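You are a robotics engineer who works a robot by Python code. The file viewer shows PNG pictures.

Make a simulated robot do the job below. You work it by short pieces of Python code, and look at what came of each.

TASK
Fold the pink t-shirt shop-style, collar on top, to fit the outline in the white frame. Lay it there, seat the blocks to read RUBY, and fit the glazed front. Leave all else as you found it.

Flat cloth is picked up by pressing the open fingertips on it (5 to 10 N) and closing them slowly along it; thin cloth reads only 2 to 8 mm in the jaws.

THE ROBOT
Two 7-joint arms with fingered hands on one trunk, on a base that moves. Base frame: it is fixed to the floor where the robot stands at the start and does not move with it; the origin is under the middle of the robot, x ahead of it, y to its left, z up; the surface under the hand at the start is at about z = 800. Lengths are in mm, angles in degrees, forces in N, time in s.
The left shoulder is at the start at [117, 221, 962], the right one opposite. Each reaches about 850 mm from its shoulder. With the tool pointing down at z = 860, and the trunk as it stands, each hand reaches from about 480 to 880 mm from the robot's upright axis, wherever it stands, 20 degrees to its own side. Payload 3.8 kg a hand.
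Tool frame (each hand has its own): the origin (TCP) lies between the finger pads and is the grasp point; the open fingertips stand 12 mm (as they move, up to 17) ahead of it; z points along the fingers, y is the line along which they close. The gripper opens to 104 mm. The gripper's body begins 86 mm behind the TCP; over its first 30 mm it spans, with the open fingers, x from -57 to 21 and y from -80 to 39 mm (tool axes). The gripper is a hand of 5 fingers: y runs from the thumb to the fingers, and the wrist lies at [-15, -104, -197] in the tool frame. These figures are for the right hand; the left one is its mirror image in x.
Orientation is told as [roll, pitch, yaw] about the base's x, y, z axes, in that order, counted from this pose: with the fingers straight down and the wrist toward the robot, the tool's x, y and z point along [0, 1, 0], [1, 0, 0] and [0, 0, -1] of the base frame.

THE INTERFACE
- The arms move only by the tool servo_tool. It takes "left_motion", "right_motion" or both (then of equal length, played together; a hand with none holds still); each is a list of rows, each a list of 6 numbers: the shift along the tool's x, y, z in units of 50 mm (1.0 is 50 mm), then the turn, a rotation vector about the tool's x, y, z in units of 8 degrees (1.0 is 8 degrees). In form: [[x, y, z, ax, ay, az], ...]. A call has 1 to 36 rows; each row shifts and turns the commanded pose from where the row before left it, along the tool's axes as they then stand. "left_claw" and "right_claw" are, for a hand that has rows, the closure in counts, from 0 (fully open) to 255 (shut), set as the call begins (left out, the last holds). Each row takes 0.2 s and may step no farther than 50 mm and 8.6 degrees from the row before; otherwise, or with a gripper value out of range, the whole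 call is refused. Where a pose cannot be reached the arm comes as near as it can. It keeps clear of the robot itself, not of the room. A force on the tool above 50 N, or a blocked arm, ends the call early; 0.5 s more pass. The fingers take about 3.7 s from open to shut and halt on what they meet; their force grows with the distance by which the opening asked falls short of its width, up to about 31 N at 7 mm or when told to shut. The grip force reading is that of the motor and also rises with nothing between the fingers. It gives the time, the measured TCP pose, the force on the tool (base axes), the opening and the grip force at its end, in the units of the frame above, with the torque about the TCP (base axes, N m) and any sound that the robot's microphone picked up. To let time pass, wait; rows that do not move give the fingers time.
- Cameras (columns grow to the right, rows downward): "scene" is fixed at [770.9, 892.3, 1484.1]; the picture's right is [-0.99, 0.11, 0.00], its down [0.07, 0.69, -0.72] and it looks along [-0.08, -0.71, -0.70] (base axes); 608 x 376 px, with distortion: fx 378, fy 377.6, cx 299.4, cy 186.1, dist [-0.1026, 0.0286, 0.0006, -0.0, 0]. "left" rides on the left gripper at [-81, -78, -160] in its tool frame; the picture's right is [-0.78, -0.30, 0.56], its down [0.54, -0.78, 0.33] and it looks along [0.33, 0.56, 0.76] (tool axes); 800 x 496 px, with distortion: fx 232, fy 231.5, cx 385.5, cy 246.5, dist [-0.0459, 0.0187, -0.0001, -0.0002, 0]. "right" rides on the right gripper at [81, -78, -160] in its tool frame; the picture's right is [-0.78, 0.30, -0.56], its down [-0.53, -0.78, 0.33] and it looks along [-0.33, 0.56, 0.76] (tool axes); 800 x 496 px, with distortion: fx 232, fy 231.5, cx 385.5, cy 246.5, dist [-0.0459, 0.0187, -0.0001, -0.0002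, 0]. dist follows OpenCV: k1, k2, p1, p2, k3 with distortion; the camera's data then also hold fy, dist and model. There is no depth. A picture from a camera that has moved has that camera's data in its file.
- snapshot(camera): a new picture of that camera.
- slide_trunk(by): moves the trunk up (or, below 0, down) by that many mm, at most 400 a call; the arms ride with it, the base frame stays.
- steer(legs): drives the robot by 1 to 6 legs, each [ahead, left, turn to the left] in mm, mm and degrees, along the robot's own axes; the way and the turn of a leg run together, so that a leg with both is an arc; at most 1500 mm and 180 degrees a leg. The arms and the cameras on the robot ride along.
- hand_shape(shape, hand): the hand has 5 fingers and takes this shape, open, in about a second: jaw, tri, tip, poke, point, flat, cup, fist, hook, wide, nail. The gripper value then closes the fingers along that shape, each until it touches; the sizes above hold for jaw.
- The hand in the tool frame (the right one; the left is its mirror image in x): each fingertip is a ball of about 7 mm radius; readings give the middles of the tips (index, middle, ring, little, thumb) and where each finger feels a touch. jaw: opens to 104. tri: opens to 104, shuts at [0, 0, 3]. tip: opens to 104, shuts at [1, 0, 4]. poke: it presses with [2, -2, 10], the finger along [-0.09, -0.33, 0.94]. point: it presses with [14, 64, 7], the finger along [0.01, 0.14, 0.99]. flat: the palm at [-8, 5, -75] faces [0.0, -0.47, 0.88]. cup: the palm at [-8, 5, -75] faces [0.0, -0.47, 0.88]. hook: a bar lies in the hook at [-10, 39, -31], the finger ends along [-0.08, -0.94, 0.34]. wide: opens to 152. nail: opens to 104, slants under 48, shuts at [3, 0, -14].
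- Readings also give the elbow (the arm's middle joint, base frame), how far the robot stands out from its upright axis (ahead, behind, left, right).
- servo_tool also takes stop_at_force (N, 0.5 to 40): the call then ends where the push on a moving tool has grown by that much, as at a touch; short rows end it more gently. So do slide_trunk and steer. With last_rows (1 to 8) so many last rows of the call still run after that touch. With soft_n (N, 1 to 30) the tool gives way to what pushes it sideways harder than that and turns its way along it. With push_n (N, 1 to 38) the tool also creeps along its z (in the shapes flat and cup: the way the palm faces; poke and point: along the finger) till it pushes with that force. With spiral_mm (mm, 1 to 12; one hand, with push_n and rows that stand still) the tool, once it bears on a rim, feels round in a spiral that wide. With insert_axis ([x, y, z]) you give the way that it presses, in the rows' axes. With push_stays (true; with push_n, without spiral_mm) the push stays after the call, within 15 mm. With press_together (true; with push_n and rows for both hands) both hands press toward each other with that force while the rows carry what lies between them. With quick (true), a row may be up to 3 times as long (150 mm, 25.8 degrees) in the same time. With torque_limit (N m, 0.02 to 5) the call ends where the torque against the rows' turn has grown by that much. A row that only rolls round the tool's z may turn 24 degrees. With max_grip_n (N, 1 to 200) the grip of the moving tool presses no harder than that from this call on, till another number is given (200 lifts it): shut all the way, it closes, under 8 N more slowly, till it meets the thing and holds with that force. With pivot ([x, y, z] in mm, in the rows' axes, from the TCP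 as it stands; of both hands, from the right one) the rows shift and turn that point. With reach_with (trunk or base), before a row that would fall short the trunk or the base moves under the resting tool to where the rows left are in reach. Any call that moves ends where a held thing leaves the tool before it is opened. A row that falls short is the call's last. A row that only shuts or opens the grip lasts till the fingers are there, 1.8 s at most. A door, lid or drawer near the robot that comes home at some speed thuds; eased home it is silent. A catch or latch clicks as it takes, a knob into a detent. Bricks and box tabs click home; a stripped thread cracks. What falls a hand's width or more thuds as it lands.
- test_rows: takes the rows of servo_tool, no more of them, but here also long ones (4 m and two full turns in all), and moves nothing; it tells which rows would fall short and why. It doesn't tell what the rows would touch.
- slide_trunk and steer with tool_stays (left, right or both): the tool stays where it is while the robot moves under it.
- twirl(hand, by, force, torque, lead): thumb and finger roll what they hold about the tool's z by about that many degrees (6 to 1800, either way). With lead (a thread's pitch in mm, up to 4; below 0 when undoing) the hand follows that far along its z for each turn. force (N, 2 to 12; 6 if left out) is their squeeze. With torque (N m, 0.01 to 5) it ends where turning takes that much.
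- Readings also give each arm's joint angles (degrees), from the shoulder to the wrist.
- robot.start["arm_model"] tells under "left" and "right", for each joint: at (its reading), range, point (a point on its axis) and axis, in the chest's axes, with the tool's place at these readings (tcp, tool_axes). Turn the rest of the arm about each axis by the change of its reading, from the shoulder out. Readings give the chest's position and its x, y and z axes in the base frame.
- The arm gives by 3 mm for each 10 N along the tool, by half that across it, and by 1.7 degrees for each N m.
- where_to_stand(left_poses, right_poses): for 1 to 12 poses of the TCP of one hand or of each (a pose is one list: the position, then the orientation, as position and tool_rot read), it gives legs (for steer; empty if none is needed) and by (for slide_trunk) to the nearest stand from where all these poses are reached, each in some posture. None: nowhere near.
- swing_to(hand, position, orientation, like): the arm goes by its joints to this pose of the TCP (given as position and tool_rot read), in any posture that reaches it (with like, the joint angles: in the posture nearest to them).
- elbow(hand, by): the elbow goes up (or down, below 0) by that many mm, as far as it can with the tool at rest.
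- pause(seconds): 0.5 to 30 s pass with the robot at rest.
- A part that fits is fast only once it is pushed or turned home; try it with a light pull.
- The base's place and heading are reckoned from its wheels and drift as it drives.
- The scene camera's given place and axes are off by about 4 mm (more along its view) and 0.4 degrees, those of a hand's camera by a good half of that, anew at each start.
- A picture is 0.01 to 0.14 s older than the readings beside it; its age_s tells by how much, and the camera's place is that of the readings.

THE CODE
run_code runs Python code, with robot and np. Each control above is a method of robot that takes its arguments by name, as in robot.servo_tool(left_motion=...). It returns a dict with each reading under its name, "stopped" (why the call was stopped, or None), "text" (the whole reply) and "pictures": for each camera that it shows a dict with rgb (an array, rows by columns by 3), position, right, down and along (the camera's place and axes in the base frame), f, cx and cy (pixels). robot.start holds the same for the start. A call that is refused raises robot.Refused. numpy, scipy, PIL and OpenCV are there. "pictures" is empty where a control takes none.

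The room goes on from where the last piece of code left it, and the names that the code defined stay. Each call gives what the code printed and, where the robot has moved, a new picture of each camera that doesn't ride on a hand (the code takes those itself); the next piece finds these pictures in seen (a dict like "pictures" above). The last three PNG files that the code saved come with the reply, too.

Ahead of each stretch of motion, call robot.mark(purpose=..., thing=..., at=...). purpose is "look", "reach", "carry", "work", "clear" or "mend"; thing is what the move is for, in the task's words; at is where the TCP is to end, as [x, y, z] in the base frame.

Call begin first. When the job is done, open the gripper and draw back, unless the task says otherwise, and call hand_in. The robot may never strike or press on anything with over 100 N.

Request:
begin()

```text
The code runs in /workdir/runs/start0.
time_s: 0.0
left_position: [411.2, 433.1, 1008.7]
left_tool_rot: [0.0, -0.3, 0.1]
left_force: [0.0, 0.0, 0.0]
left_wrist_torque: [0.0, 0.0, 0.0]
left_finger_gap: 103.6
left_grasp_force: 0.0
left_shape: jaw
left_fingertips: [[-5.8, 58.3, 3.5], [10.7, 59.1, 3.8], [28.5, 59.8, -0.4], [43.1, 57.1, -19.1], [0.6, -58.9, 1.9]]
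left_joint angles: [-48.0, 80.0, 119.4, 115.4, 97.9, -99.5, 16.8]
left_elbow: [87.9, 512.9, 966.9]
right_position: [493.4, 66.3, 1023.1]
right_tool_rot: [0.2, 0.5, -0.3]
right_force: [0.0, 0.0, 0.0]
right_wrist_torque: [0.0, 0.0, 0.0]
right_finger_gap: 103.6
right_grasp_force: 0.0
right_shape: jaw
right_fingertips: [[5.7, 58.2, 3.2], [-11.0, 58.5, 4.3], [-28.4, 58.5, 0.3], [-42.8, 57.2, -18.5], [0.4, -58.7, 2.0]]
right_joint angles: [150.5, 14.5, -84.4, 94.5, -87.9, 95.9, -99.4]
right_elbow: [342.9, -266.1, 1144.1]
trunk travel left (down, up): [-69.0, 387.0]
robot x, y, heading: [1.2, 2.5, -0.0]
stands out: [570.0, 320.0, 580.0, 320.0]
chest position: [80.4, 0.2, 977.0]
chest axes: [[0.9253, -0.0001, -0.3793], [0.0001, 1.0, -0.0001], [0.3793, 0.0001, 0.9253]]
at 0 s; pictures: scene
```

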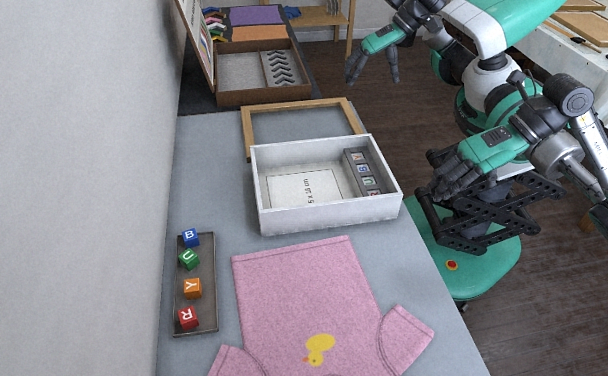

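```python
from PIL import Image
import cv2, json
print(robot.start.keys())
P={}
for c in ['scene','left','right']:
    r=robot.snapshot(camera=c)
    p=r['pictures'][c]; P[c]=p
    print({k:v for k,v in p.items() if k!='rgb'})
    im=Image.fromarray(p['rgb']); s=3 if c=='scene' else 2
    im.resize((im.width*s,im.height*s),Image.LANCZOS).save(f'{c}0.png')
print(robot.start['arm_model'])
print(r['text'])
```

```text
dict_keys(['stopped', 'text', 'time_s', 'left_position', 'left_tool_rot', 'left_force', 'left_wrist_torque', 'left_finger_gap', 'left_grasp_force', 'left_shape', 'left_fingertips', 'left_joint angles', 'left_elbow', 'right_position', 'right_tool_rot', 'right_force', 'right_wrist_torque', 'right_finger_gap', 'right_grasp_force', 'right_shape', 'right_fingertips', 'right_joint angles', 'right_elbow', 'trunk travel left (down, up)', 'robot x, y, heading', 'stands out', 'chest position', 'chest axes', 'pictures', 'arm_model'])
{'position': array([ 770.9,  892.3, 1484.1]), 'right': array([-0.9942,  0.1077,  0.    ]), 'down': array([ 0.075 ,  0.6923, -0.7177]), 'along': array([-0.0773, -0.7135, -0.6963]), 'f': 378.0, 'cx': 299.4, 'cy': 186.1, 'fy': 377.6, 'dist': array([-0.1026,  0.0286,  0.0006, -0.    ,  0.    ]), 'model': 'radial', 'age_s': 0.047}
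{'position': array([ 332.3,  353. , 1168.2]), 'right': array([-0.2925, -0.7761, -0.5586]), 'down': array([-0.7753,  0.5344, -0.3366]), 'along': array([ 0.5598,  0.3347, -0.758 ]), 'f': 232.0, 'cx': 385.5, 'cy': 246.5, 'fy': 231.5, 'dist': array([-0.0459,  0.0187, -0.0001, -0.0002,  0.    ]), 'model': 'radial', 'age_s': 0.024}
{'position': array([ 417.4,  147.2, 1184. ]), 'right': array([ 0.2956, -0.7794,  0.5523]), 'down': array([-0.7829, -0.529 , -0.3275]), 'along': array([ 0.5475, -0.3356, -0.7666]), 'f': 232.0, 'cx': 385.5, 'cy': 246.5, 'fy': 231.5, 'dist': array([-0.0459,  0.0187, -0.0001, -0.0002,  0.    ]), 'model': 'radial', 'age_s': 0.035}
{'left': {'at': [-47.99, 79.96, 119.36, 115.41, 97.89, -99.51, 16.84], 'range': [[-66.0, 170.0], [-23.0, 147.0], [-147.0, 147.0], [2.0, 144.0], [-164.0, 164.0], [-115.0, 115.0], [-172.0, 172.0]], 'point': [[39.6, 151.9, 0.2], [39.6, 221.0, 0.2], [28.2, 307.2, -10.0], [10.9, 513.0, -6.1], [46.5, 511.3, 96.9], [121.3, 447.7, 297.2], [168.7, 447.8, 269.4]], 'axis': [[0.0001, -1.0, -0.0001], [0.6694, 0.0001, -0.7429], [0.1296, -0.9847, 0.1166], [0.9421, 0.0856, -0.3243], [-0.335, 0.2853, -0.898], [-0.1448, -0.9573, -0.2501], [-0.8628, -0.0015, 0.5055]], 'slides': [False, False, False, False, False, False, False], 'tcp': [293.6, 433.0, 155.4], 'tool_axes': [[-0.0017, 1.0, 0.0001], [0.923, 0.0015, 0.3849], [0.3849, 0.0008, -0.923]]}, 'right': {'at': [150.46, 14.46, -84.37, 94.53, -87.94, 95.93, -99.39], 'range': [[-66.0, 170.0], [-23.0, 147.0], [-147.0, 147.0], [2.0, 144.0], [-164.0, 164.0], [-115.0, 115.0], [-172.0, 172.0]], 'point': [[39.6, -152.2, 0.1], [39.6, -221.2, 0.1], [81.4, -243.1, 74.0], [180.0, -265.6, 254.0], [194.1, -167.9, 300.2], [193.9, 50.8, 344.2], [241.0, 50.7, 315.7]], 'axis': [[0.0001, -1.0, -0.0001], [0.8702, 0.0001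, -0.4927], [0.4771, -0.2497, 0.8426], [-0.8781, -0.0951, 0.469], [-0.0008, 0.9804, 0.1972], [-0.5098, 0.1693, -0.8435], [0.8558, -0.0007, -0.5173]], 'slides': [False, False, False, False, False, False, False], 'tcp': [364.3, 65.9, 200.0], 'tool_axes': [[0.0038, 1.0, 0.005], [0.9282, -0.0054, 0.3721], [0.3721, 0.0032, -0.9282]]}}
taken
at 0 s; pictures: scene0.png, left0.png, right0.png
```

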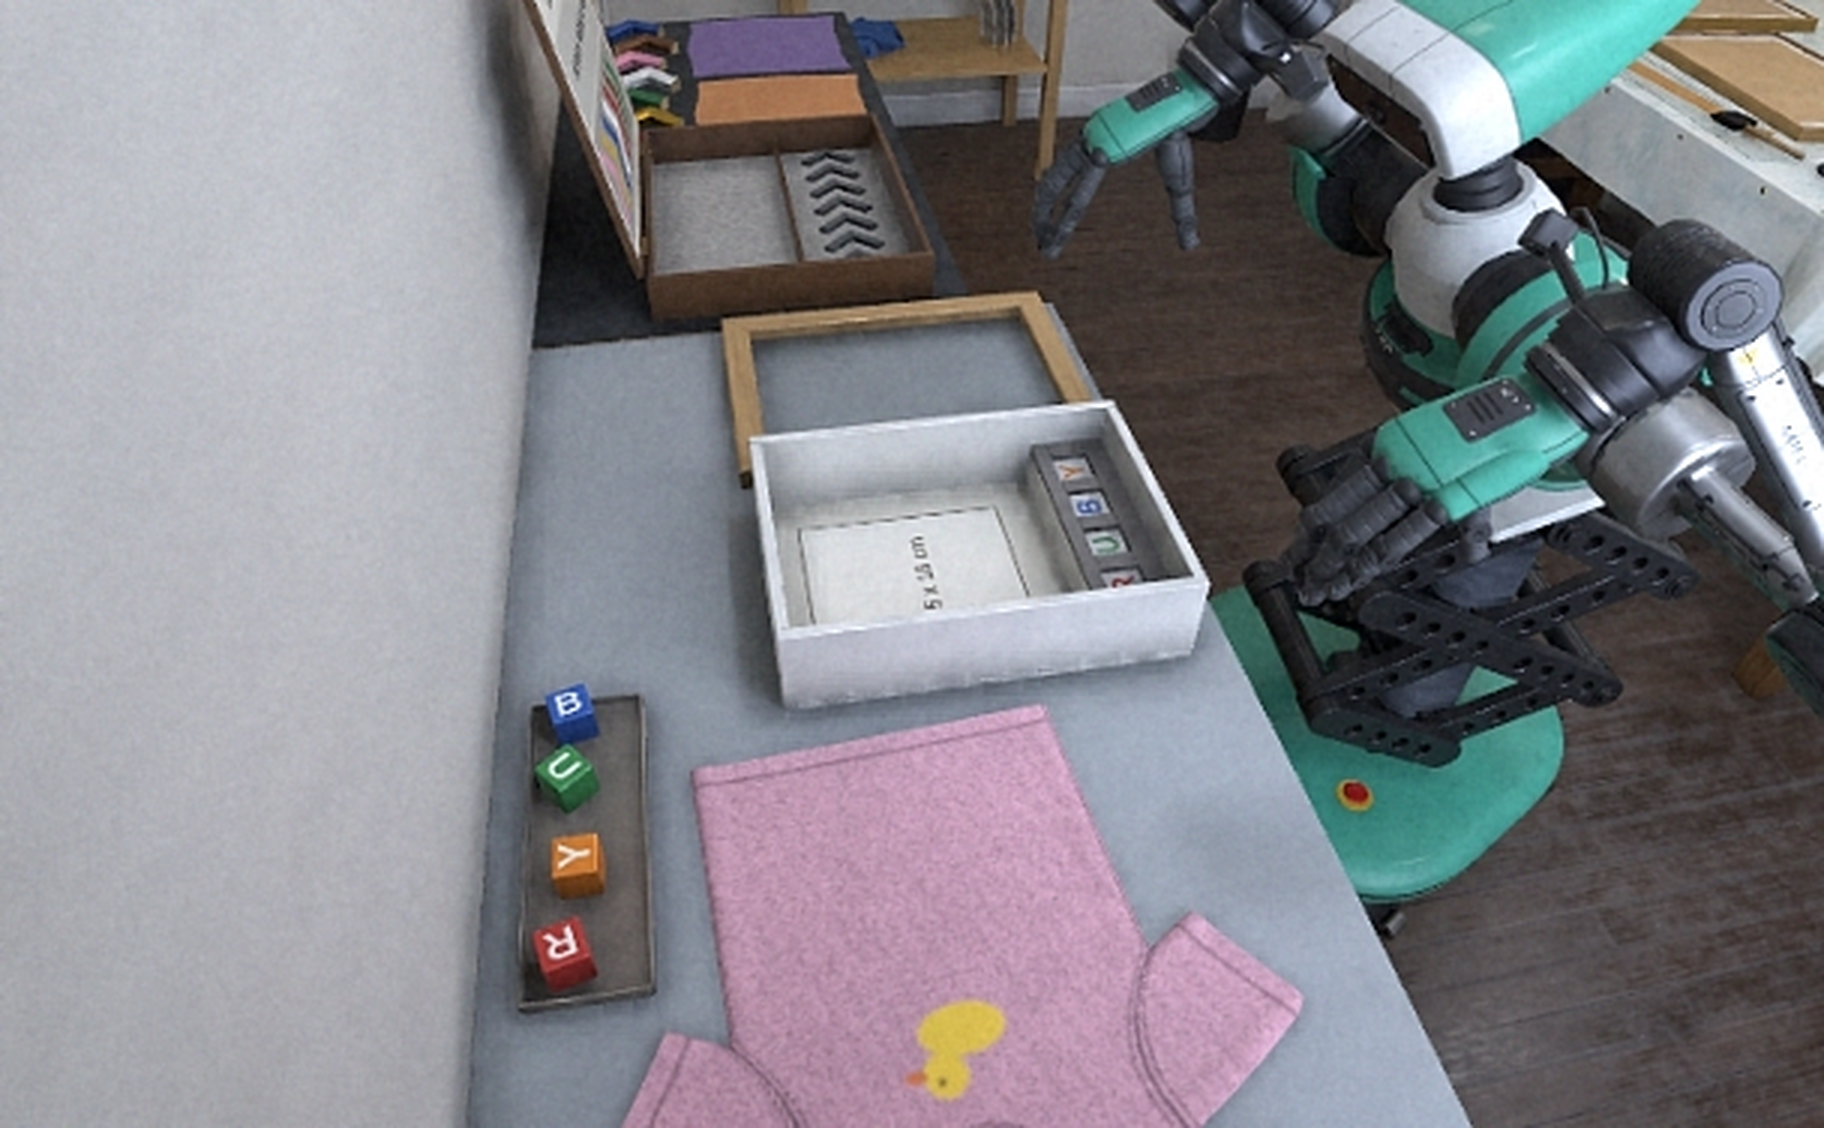

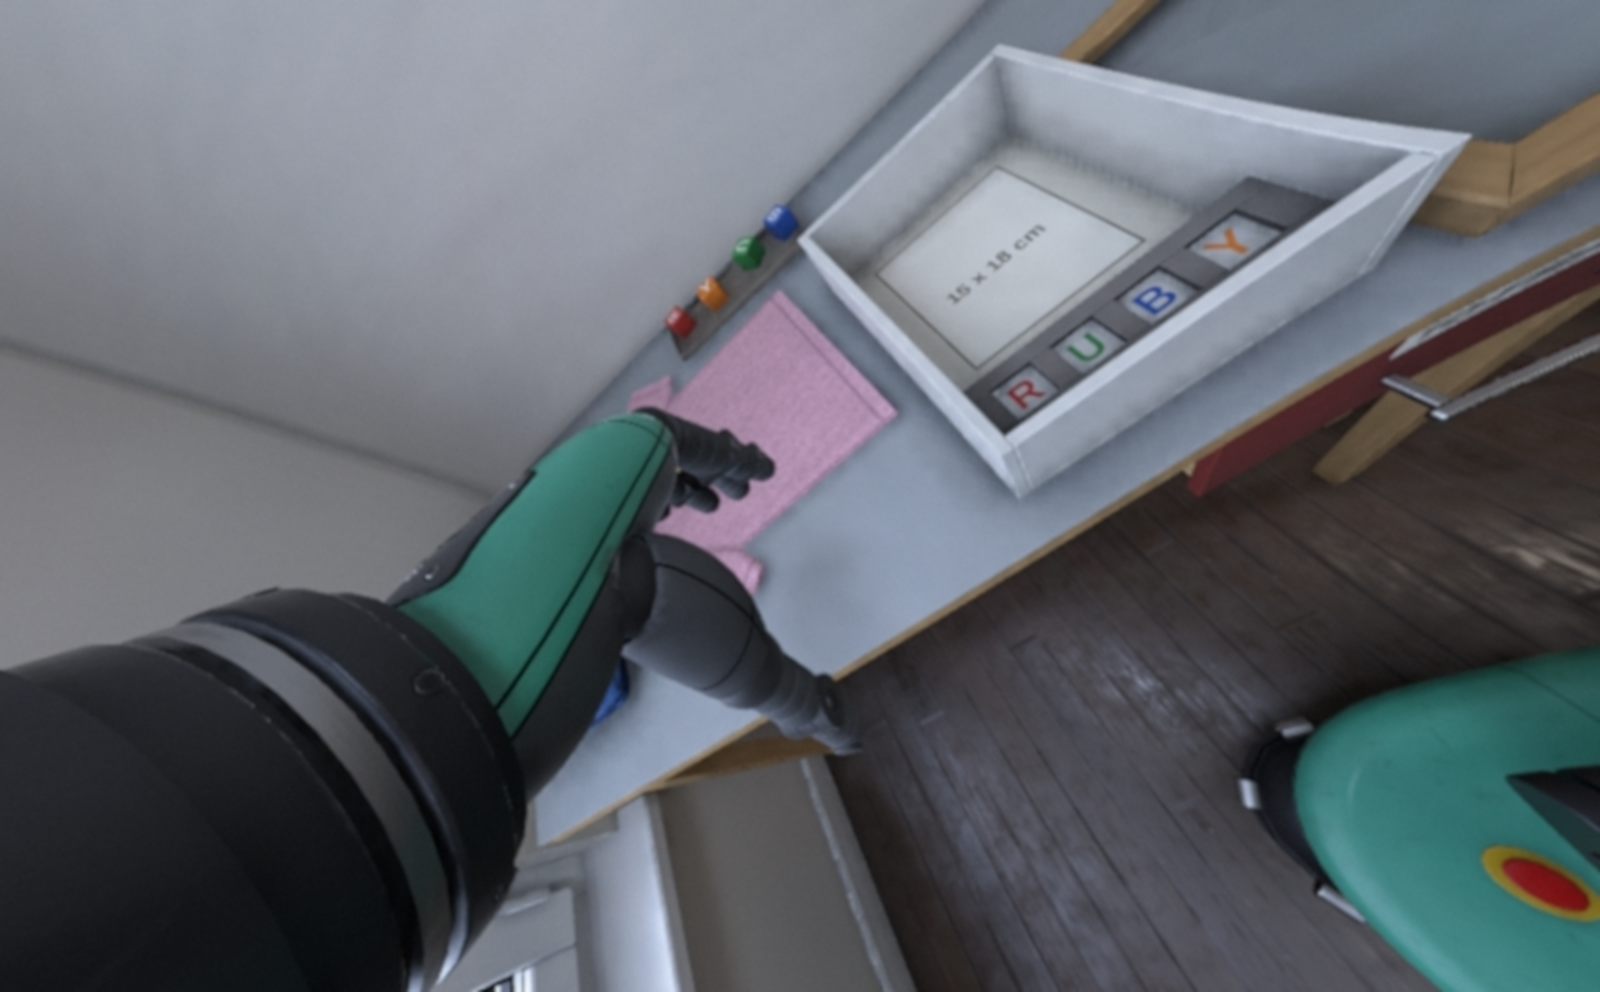

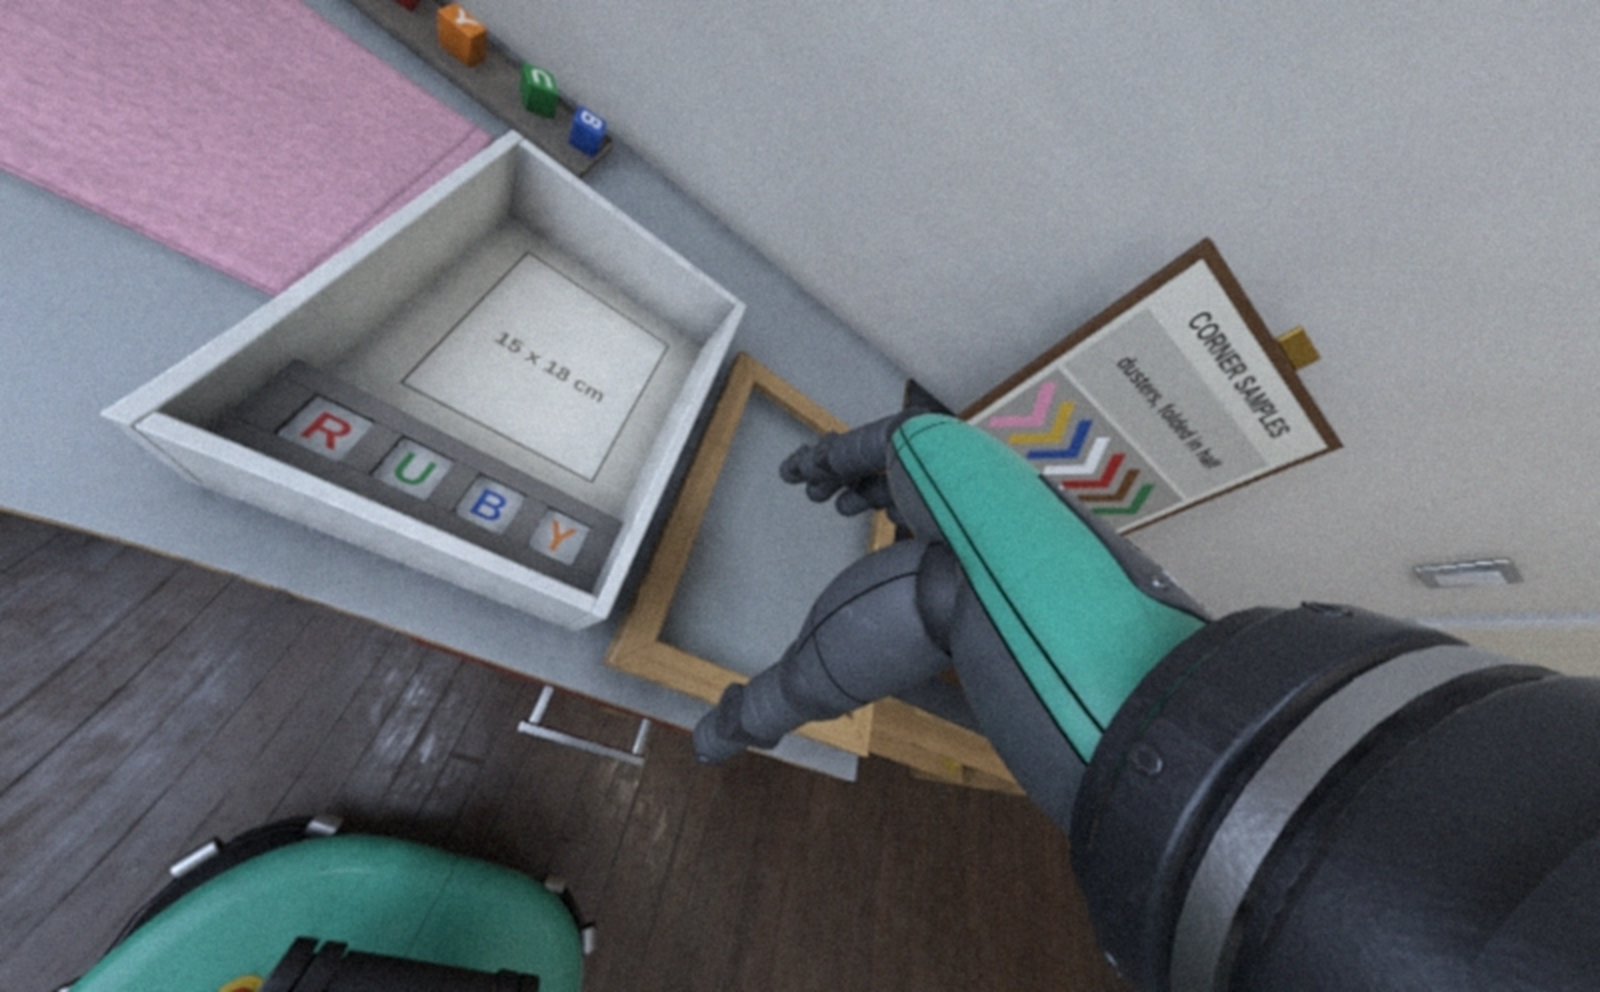

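```python
def K(p): return np.array([[p['f'],0,p['cx']],[0,p.get('fy',p['f']),p['cy']],[0,0,1.]])
def RC(p): return np.array([p['right'],p['down'],p['along']],float)
def ray(p,u,v):
    n=cv2.undistortPointsIter(np.array([[[u,v]]],float),K(p),np.array(p['dist'],float),None,None,(3,100,1e-9))[0,0]
    d=RC(p).T@np.array([n[0],n[1],1.]); return d/np.linalg.norm(d)
def onz(p,u,v,z):
    d=ray(p,u,v); o=np.array(p['position'],float); return o+d*(z-o[2])/d[2]
def proj(p,X):
    X=np.atleast_2d(np.array(X,float)); c=(X-np.array(p['position']))@RC(p).T
    x=c[:,0]/c[:,2]; y=c[:,1]/c[:,2]; k1,k2,p1,p2,k3=p['dist']; r2=x*x+y*y
    f=1+k1*r2+k2*r2**2+k3*r2**3
    xd=x*f+2*p1*x*y+p2*(r2+2*x*x); yd=y*f+p1*(r2+2*y*y)+2*p2*x*y
    uv=np.c_[p['f']*xd+p['cx'],p.get('fy',p['f'])*yd+p['cy']]
    uv[c[:,2]<=1]=-1e4
    return uv
def tri(obs):
    A=np.zeros((3,3));b=np.zeros(3);L=[]
    for p,u,v in obs:
        d=ray(p,u,v);o=np.array(p['position'],float);M=np.eye(3)-np.outer(d,d);A+=M;b+=M@o;L.append((M,o))
    X=np.linalg.solve(A,b); return X.round(1),[round(float(np.linalg.norm(M@(X-o))),1) for M,o in L]
def ortho(p,z,x0,x1,y0,y1,s=2,grid=50,name=None):
    # image up = +x, left = +y
    H=int((x1-x0)*s);W=int((y1-y0)*s)
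    ii,jj=np.mgrid[0:H,0:W]
    X=np.c_[(x1-ii/s).ravel(),(y1-jj/s).ravel(),np.full(H*W,z)]
    uv=proj(p,X).astype(np.float32)
    im=cv2.remap(p['rgb'],uv[:,0].reshape(H,W),uv[:,1].reshape(H,W),cv2.INTER_CUBIC)
    im=np.ascontiguousarray(im)
    if grid:
        ov=im.copy()
        for x in range(int(np.ceil(x0/grid))*grid,int(x1)+1,grid):
            i=int(round((x1-x)*s)); cv2.line(ov,(0,i),(W,i),(255,255,0),1); cv2.putText(im,str(x),(2,i-2),0,0.45,(255,0,0),1);cv2.putText(ov,str(x),(2,i-2),0,0.45,(255,0,0),1)
        for y in range(int(np.ceil(y0/grid))*grid,int(y1)+1,grid):
            j=int(round((y1-y)*s)); cv2.line(ov,(j,0),(j,H),(255,255,0),1); cv2.putText(im,str(y),(j+2,12),0,0.45,(255,0,0),1);cv2.putText(ov,str(y),(j+2,12),0,0.45,(255,0,0),1)
        im=cv2.addWeighted(im,0.7,ov,0.3,0)
    if name: Image.fromarray(im).save(name)
    return im
def crop(p,u0,v0,u1,v1,s,name):
    im=Image.fromarray(p['rgb']).crop((u0,v0,u1,v1)); im=im.resize((im.width*s,im.height*s),Image.BICUBIC); im.save(name)
ortho(P['scene'],800,350,1050,-300,900,1.4,name='o_scene.png')
ortho(P['left'],800,350,1050,-300,900,1.4,name='o_left.png')
ortho(P['right'],800,350,1050,-300,900,1.4,name='o_right.png')
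S,L,R=P['scene'],P['left'],P['right']
def s3(u,v): return (S,(u+.5)/3-.5,(v+.5)/3-.5)
def l2(u,v): return (L,(u+.5)/2-.5,(v+.5)/2-.5)
def r2(u,v): return (R,(u+.5)/2-.5,(v+.5)/2-.5)
print('box top far-left',tri([s3(778,632),l2(799,239),r2(513,129)]))
print('box top far-right',tri([s3(750,437),l2(999,44),r2(746,304)]))
print('box top near-right',tri([s3(1113,400),l2(1472,135),r2(607,619)]))
print('box top near-left',tri([s3(1209,584),l2(1006,455),r2(103,413)]))
print('outline far-right',tri([s3(799,530),l2(998,166),r2(668,345)]))
print('outline near-right',tri([s3(998,507),l2(1144,240),r2(593,481)]))
print('outline far-left',tri([l2(876,273),r2(529,252)]))
print('outline near-left',tri([l2(978,369),r2(402,382)]))
print('hem far',tri([s3(692,772),l2(779,291)]))
print('hem near',tri([s3(1044,705),l2(898,412)]))
```

```text
box top far-left (array([795.6, 346.3, 882.1]), [5.1, 2.5, 3.1])
box top far-right (array([814.3, 112.1, 880.5]), [2.2, 1.6, 3.5])
box top near-right (array([486.9,  87.2, 878. ]), [2.5, 1.3, 3.5])
box top near-left (array([470.1, 324. , 878.5]), [3.6, 2.5, 3.4])
outline far-right (array([777.9, 151. , 803.7]), [2.4, 1.5, 3.8])
outline near-right (array([597.8, 138.8, 804.1]), [1.7, 1.0, 2.6])
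outline far-left (array([764. , 302.6, 805.6]), [1.9, 1.9])
outline near-left (array([583.4, 290. , 807.1]), [0.2, 0.2])
hem far (array([867.3, 402.1, 802.1]), [3.3, 3.3])
hem near (array([600.9, 363.9, 799.2]), [1.5, 1.5])
at 0 s; pictures: o_scene.png, o_left.png, o_right.png
```

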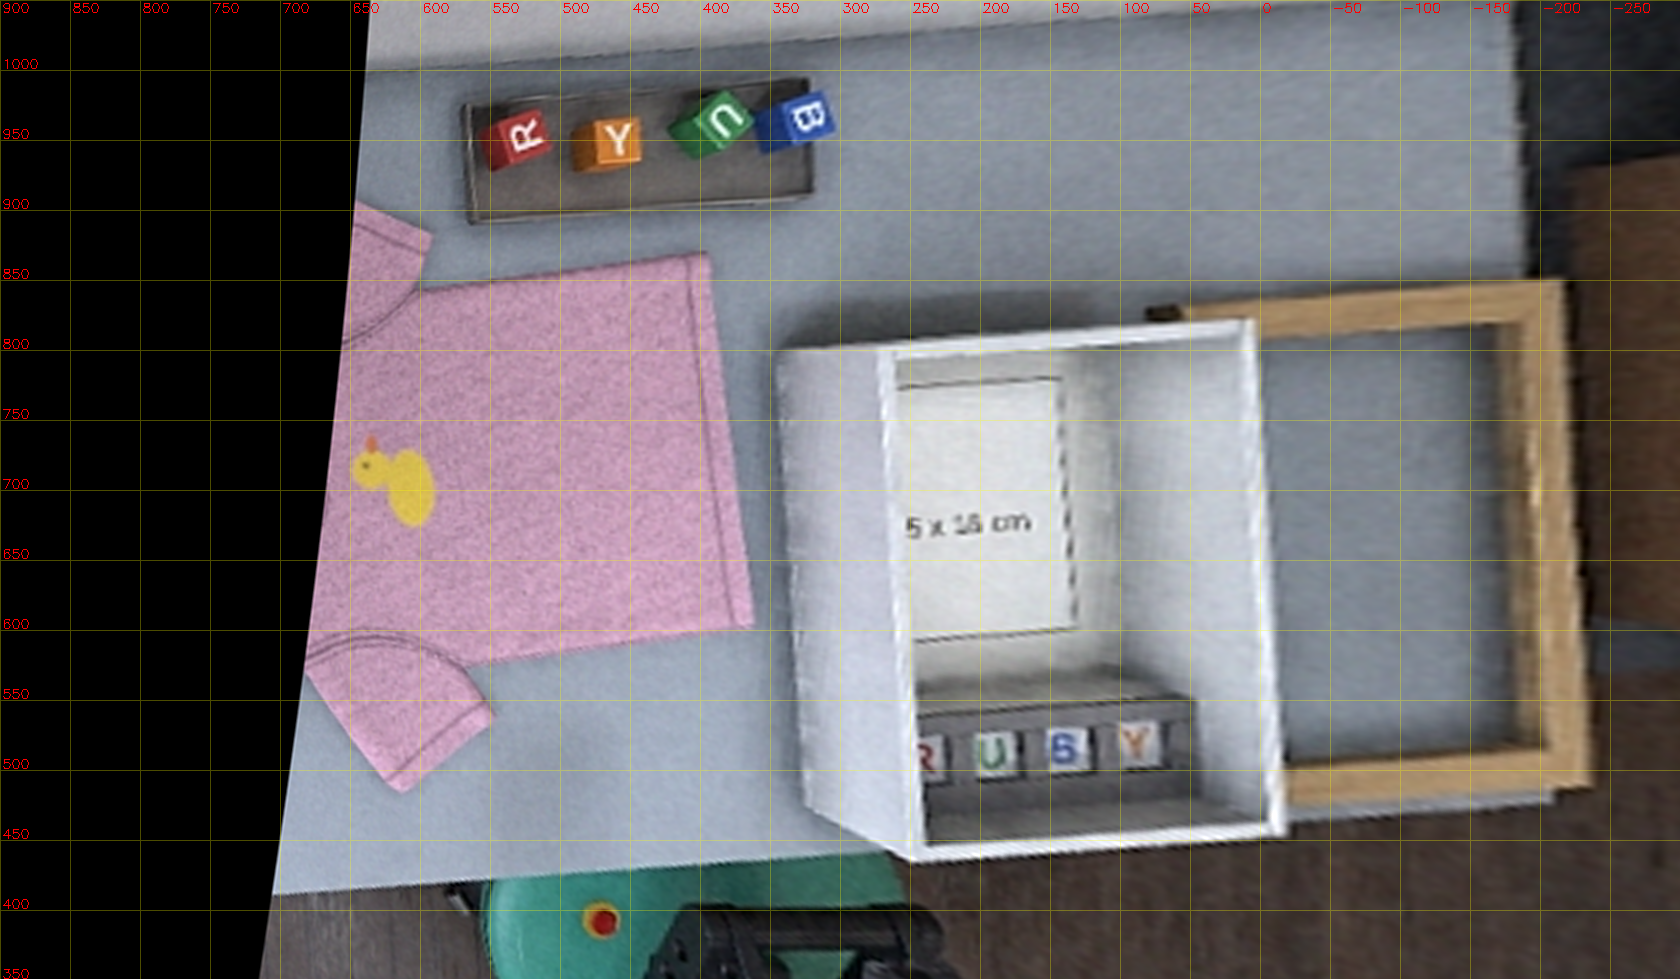

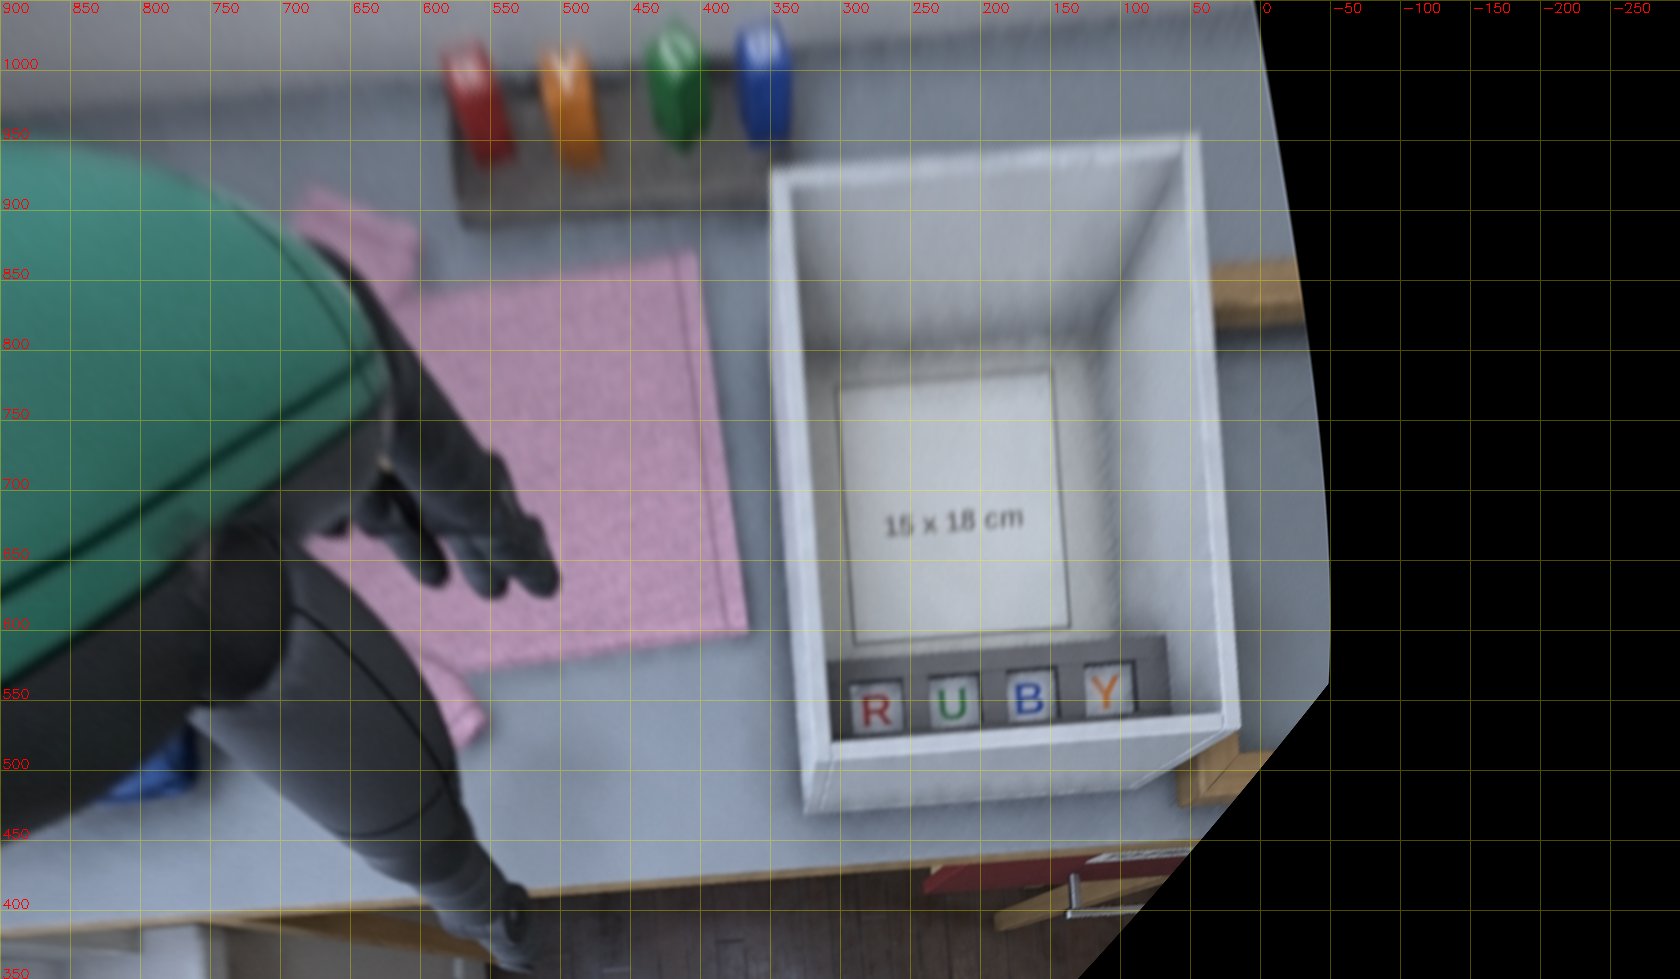

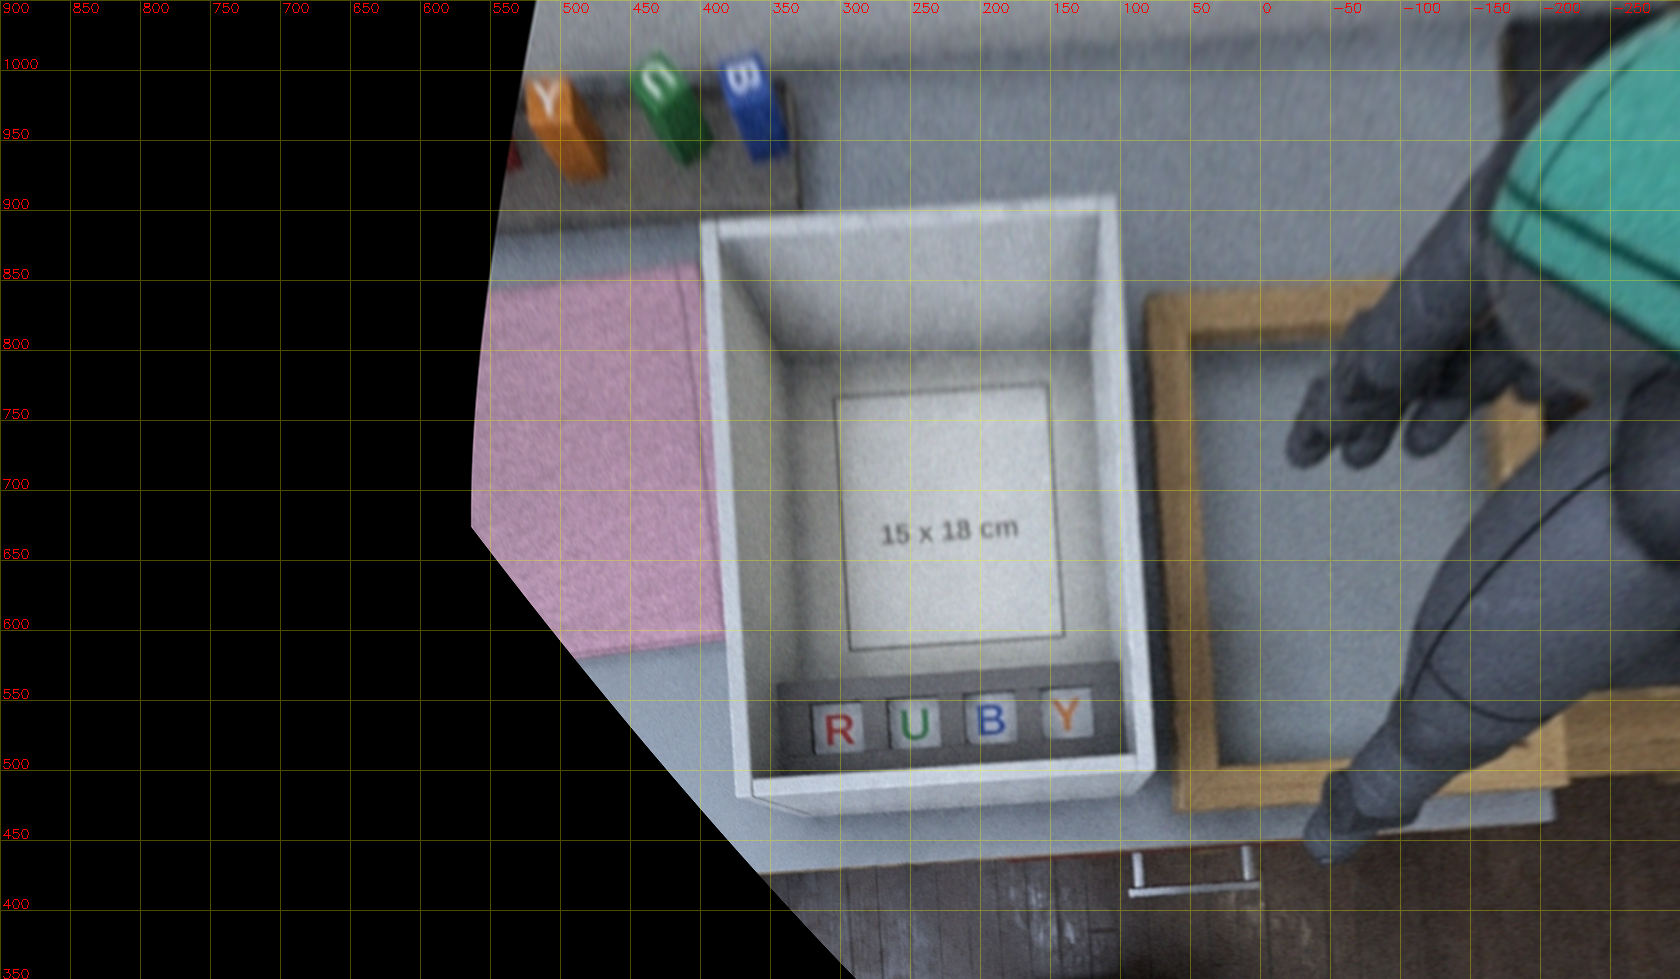

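```python
import datetime; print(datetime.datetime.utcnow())
def avg(c,n=8):
    ps=[robot.snapshot(camera=c)['pictures'][c] for _ in range(n)]
    p=dict(ps[-1]); p['rgb']=np.mean([q['rgb'].astype(float) for q in ps],0).round().astype(np.uint8); return p
S=avg('scene');L=avg('left');R=avg('right')
S0,L0,R0=S,L,R
crop(S,160,215,240,345,10,'a.png')
crop(S,230,85,410,240,8,'b.png')
crop(R,280,160,480,410,6,'c.png')
print(robot.snapshot(camera='scene')['time_s'])
```

```text
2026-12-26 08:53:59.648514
Traceback (most recent call last):
  File "code3", line 11, in <module>
    print(robot.snapshot(camera='scene')['time_s'])
          ~~~~~~~~~~~~~~~~~~~~~~~~~~~~~~^^^^^^^^^^
KeyError: 'time_s'
at 0 s; pictures: a.png, b.png, c.png
```

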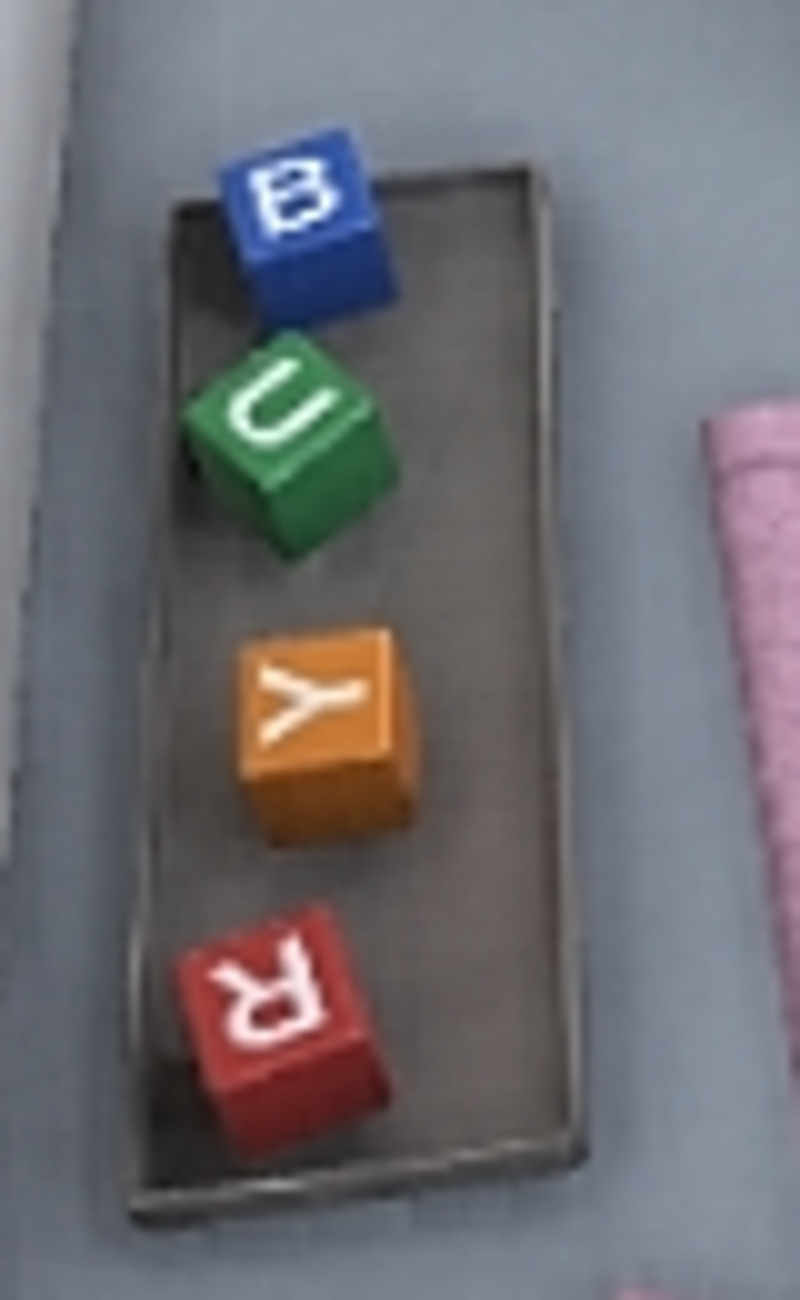

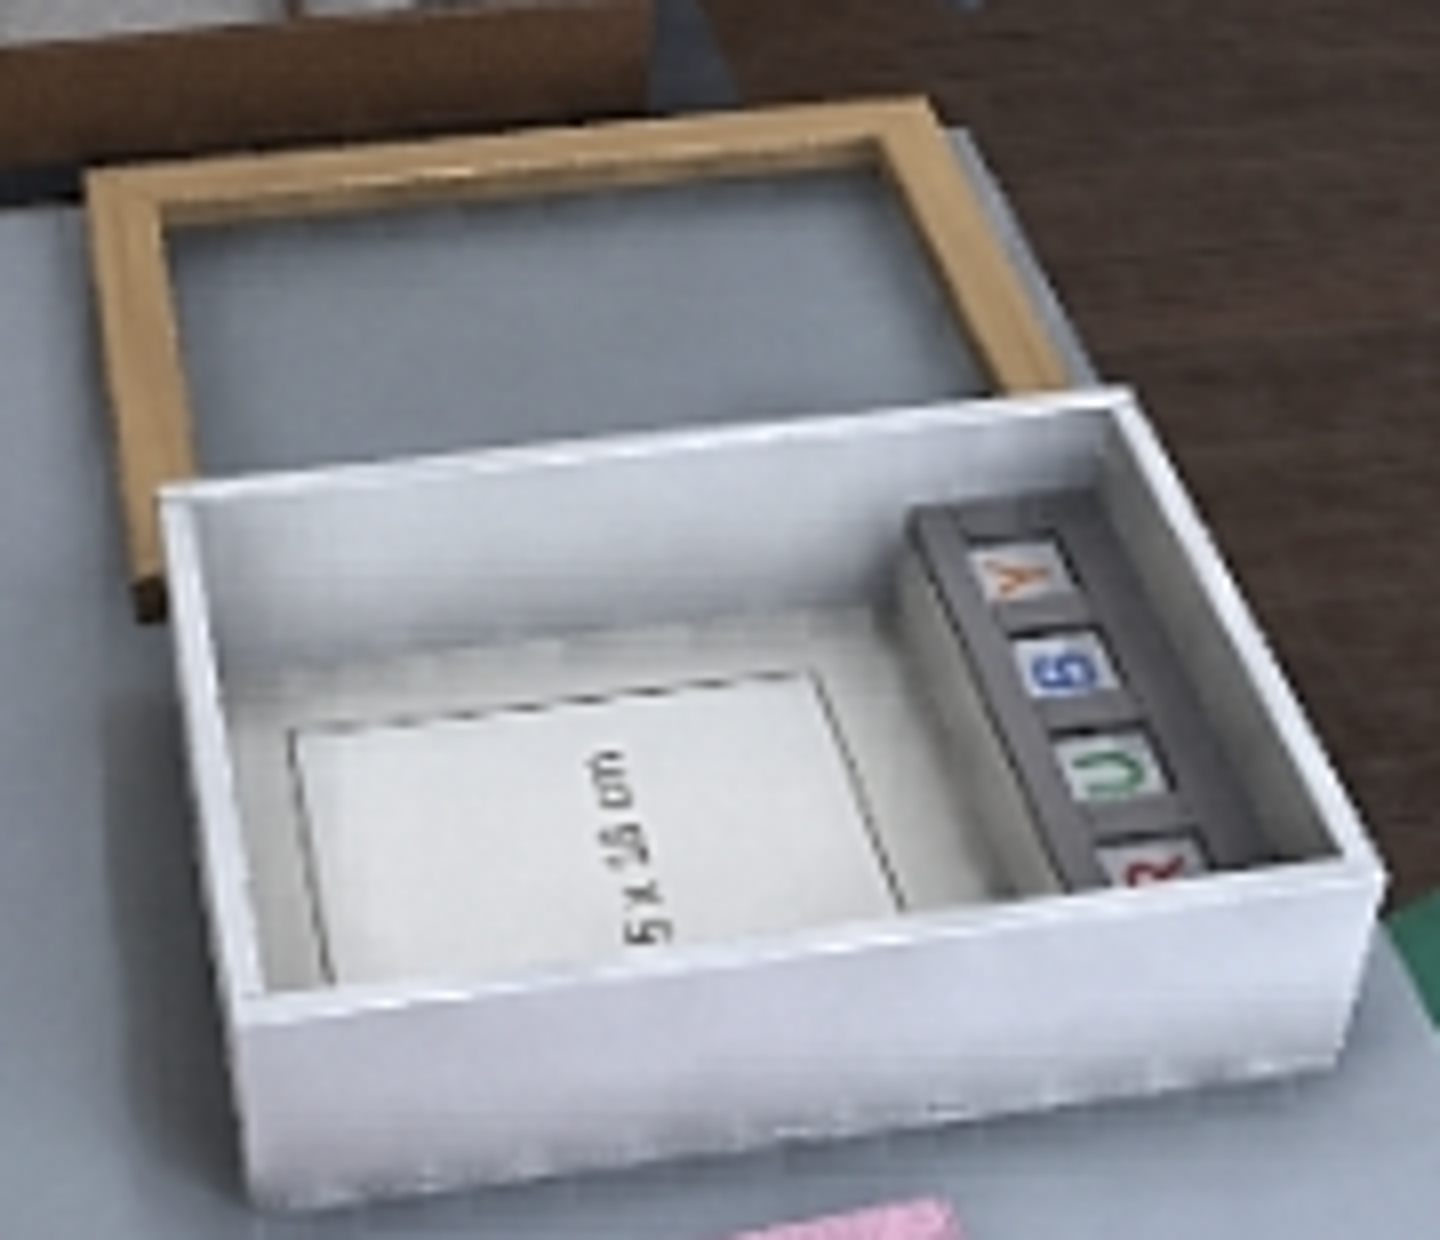

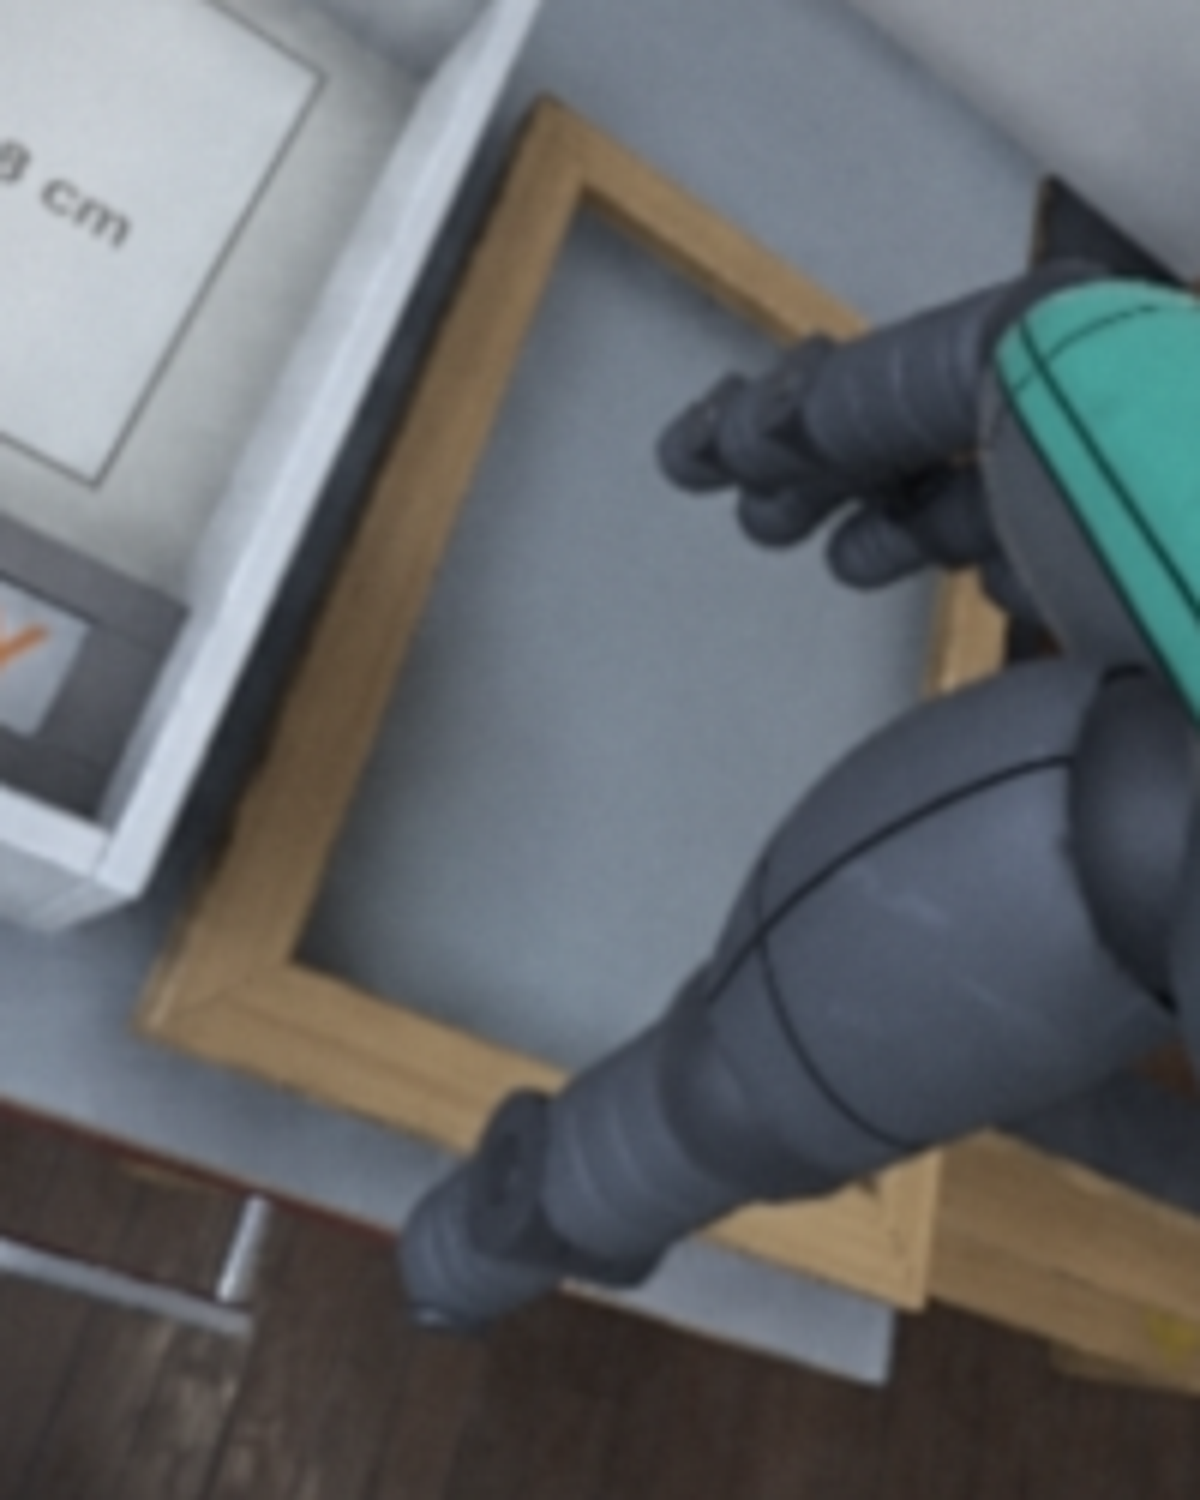

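```python
def cp(p,u0,v0,s): return lambda u,v:(p,u0+(u+.5)/s-.5,v0+(v+.5)/s-.5)
a=cp(S,160,215,10); b=cp(S,230,85,8); c=cp(R,280,160,6)
print('lid far-left top',tri([b(131,580),c(548,92)]))
print('lid near-right top',tri([b(925,95),c(922,1311)]))
for z in (815,820,825):
    print(z,[onz(*q,z).round(1) for q in (b(131,580),b(85,172),b(925,95),c(548,92),c(922,1311),c(145,1030),c(292,962),c(583,183),b(160,207),b(880,135))])
print('bottom far-left',onz(*b(137,622),800))
crop(R,120,170,330,310,8,'a.png')
crop(L,470,70,680,230,8,'b.png')
crop(R,190,0,320,100,10,'c.png')
```

```text
lid far-left top (array([829.2,  80.5, 814.9]), [3.6, 3.6])
lid near-right top (array([ 490.7, -216.2,  808.9]), [4.1, 4.1])
815 [array([831.4,  75.8, 815. ]), array([ 849.2, -190. ,  815. ]), array([ 494.6, -212.4,  815. ]), array([824.5,  82.8, 815. ]), array([ 486.6, -205.8,  815. ]), array([469.3,  60.8, 815. ]), array([499.4,  33.4, 815. ]), array([796.9,  54.9, 815. ]), array([ 818.8, -159.9,  815. ]), array([ 519.7, -182.5,  815. ])]
820 [array([830.9,  81.9, 820. ]), array([ 848.6, -181.9,  820. ]), array([ 496.7, -204.1,  820. ]), array([819. ,  83.7, 820. ]), array([ 485.7, -201. ,  820. ]), array([468.6,  62. , 820. ]), array([498.3,  35. , 820. ]), array([791.8,  56.2, 820. ]), array([ 818.4, -152. ,  820. ]), array([ 521.6, -174.5,  820. ])]
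825 [array([830.5,  88. , 825. ]), array([ 848.1, -173.8,  825. ]), array([ 498.8, -195.9,  825. ]), array([813.5,  84.5, 825. ]), array([ 484.7, -196.2,  825. ]), array([467.9,  63.2, 825. ]), array([497.1,  36.5, 825. ]), array([786.6,  57.4, 825. ]), array([ 818.1, -144.2,  825. ]), array([ 523.5, -166.4,  825. ])]
bottom far-left [830.74739352  80.70299851 800.        ]
at 0 s; pictures: a.png, b.png, c.png
```

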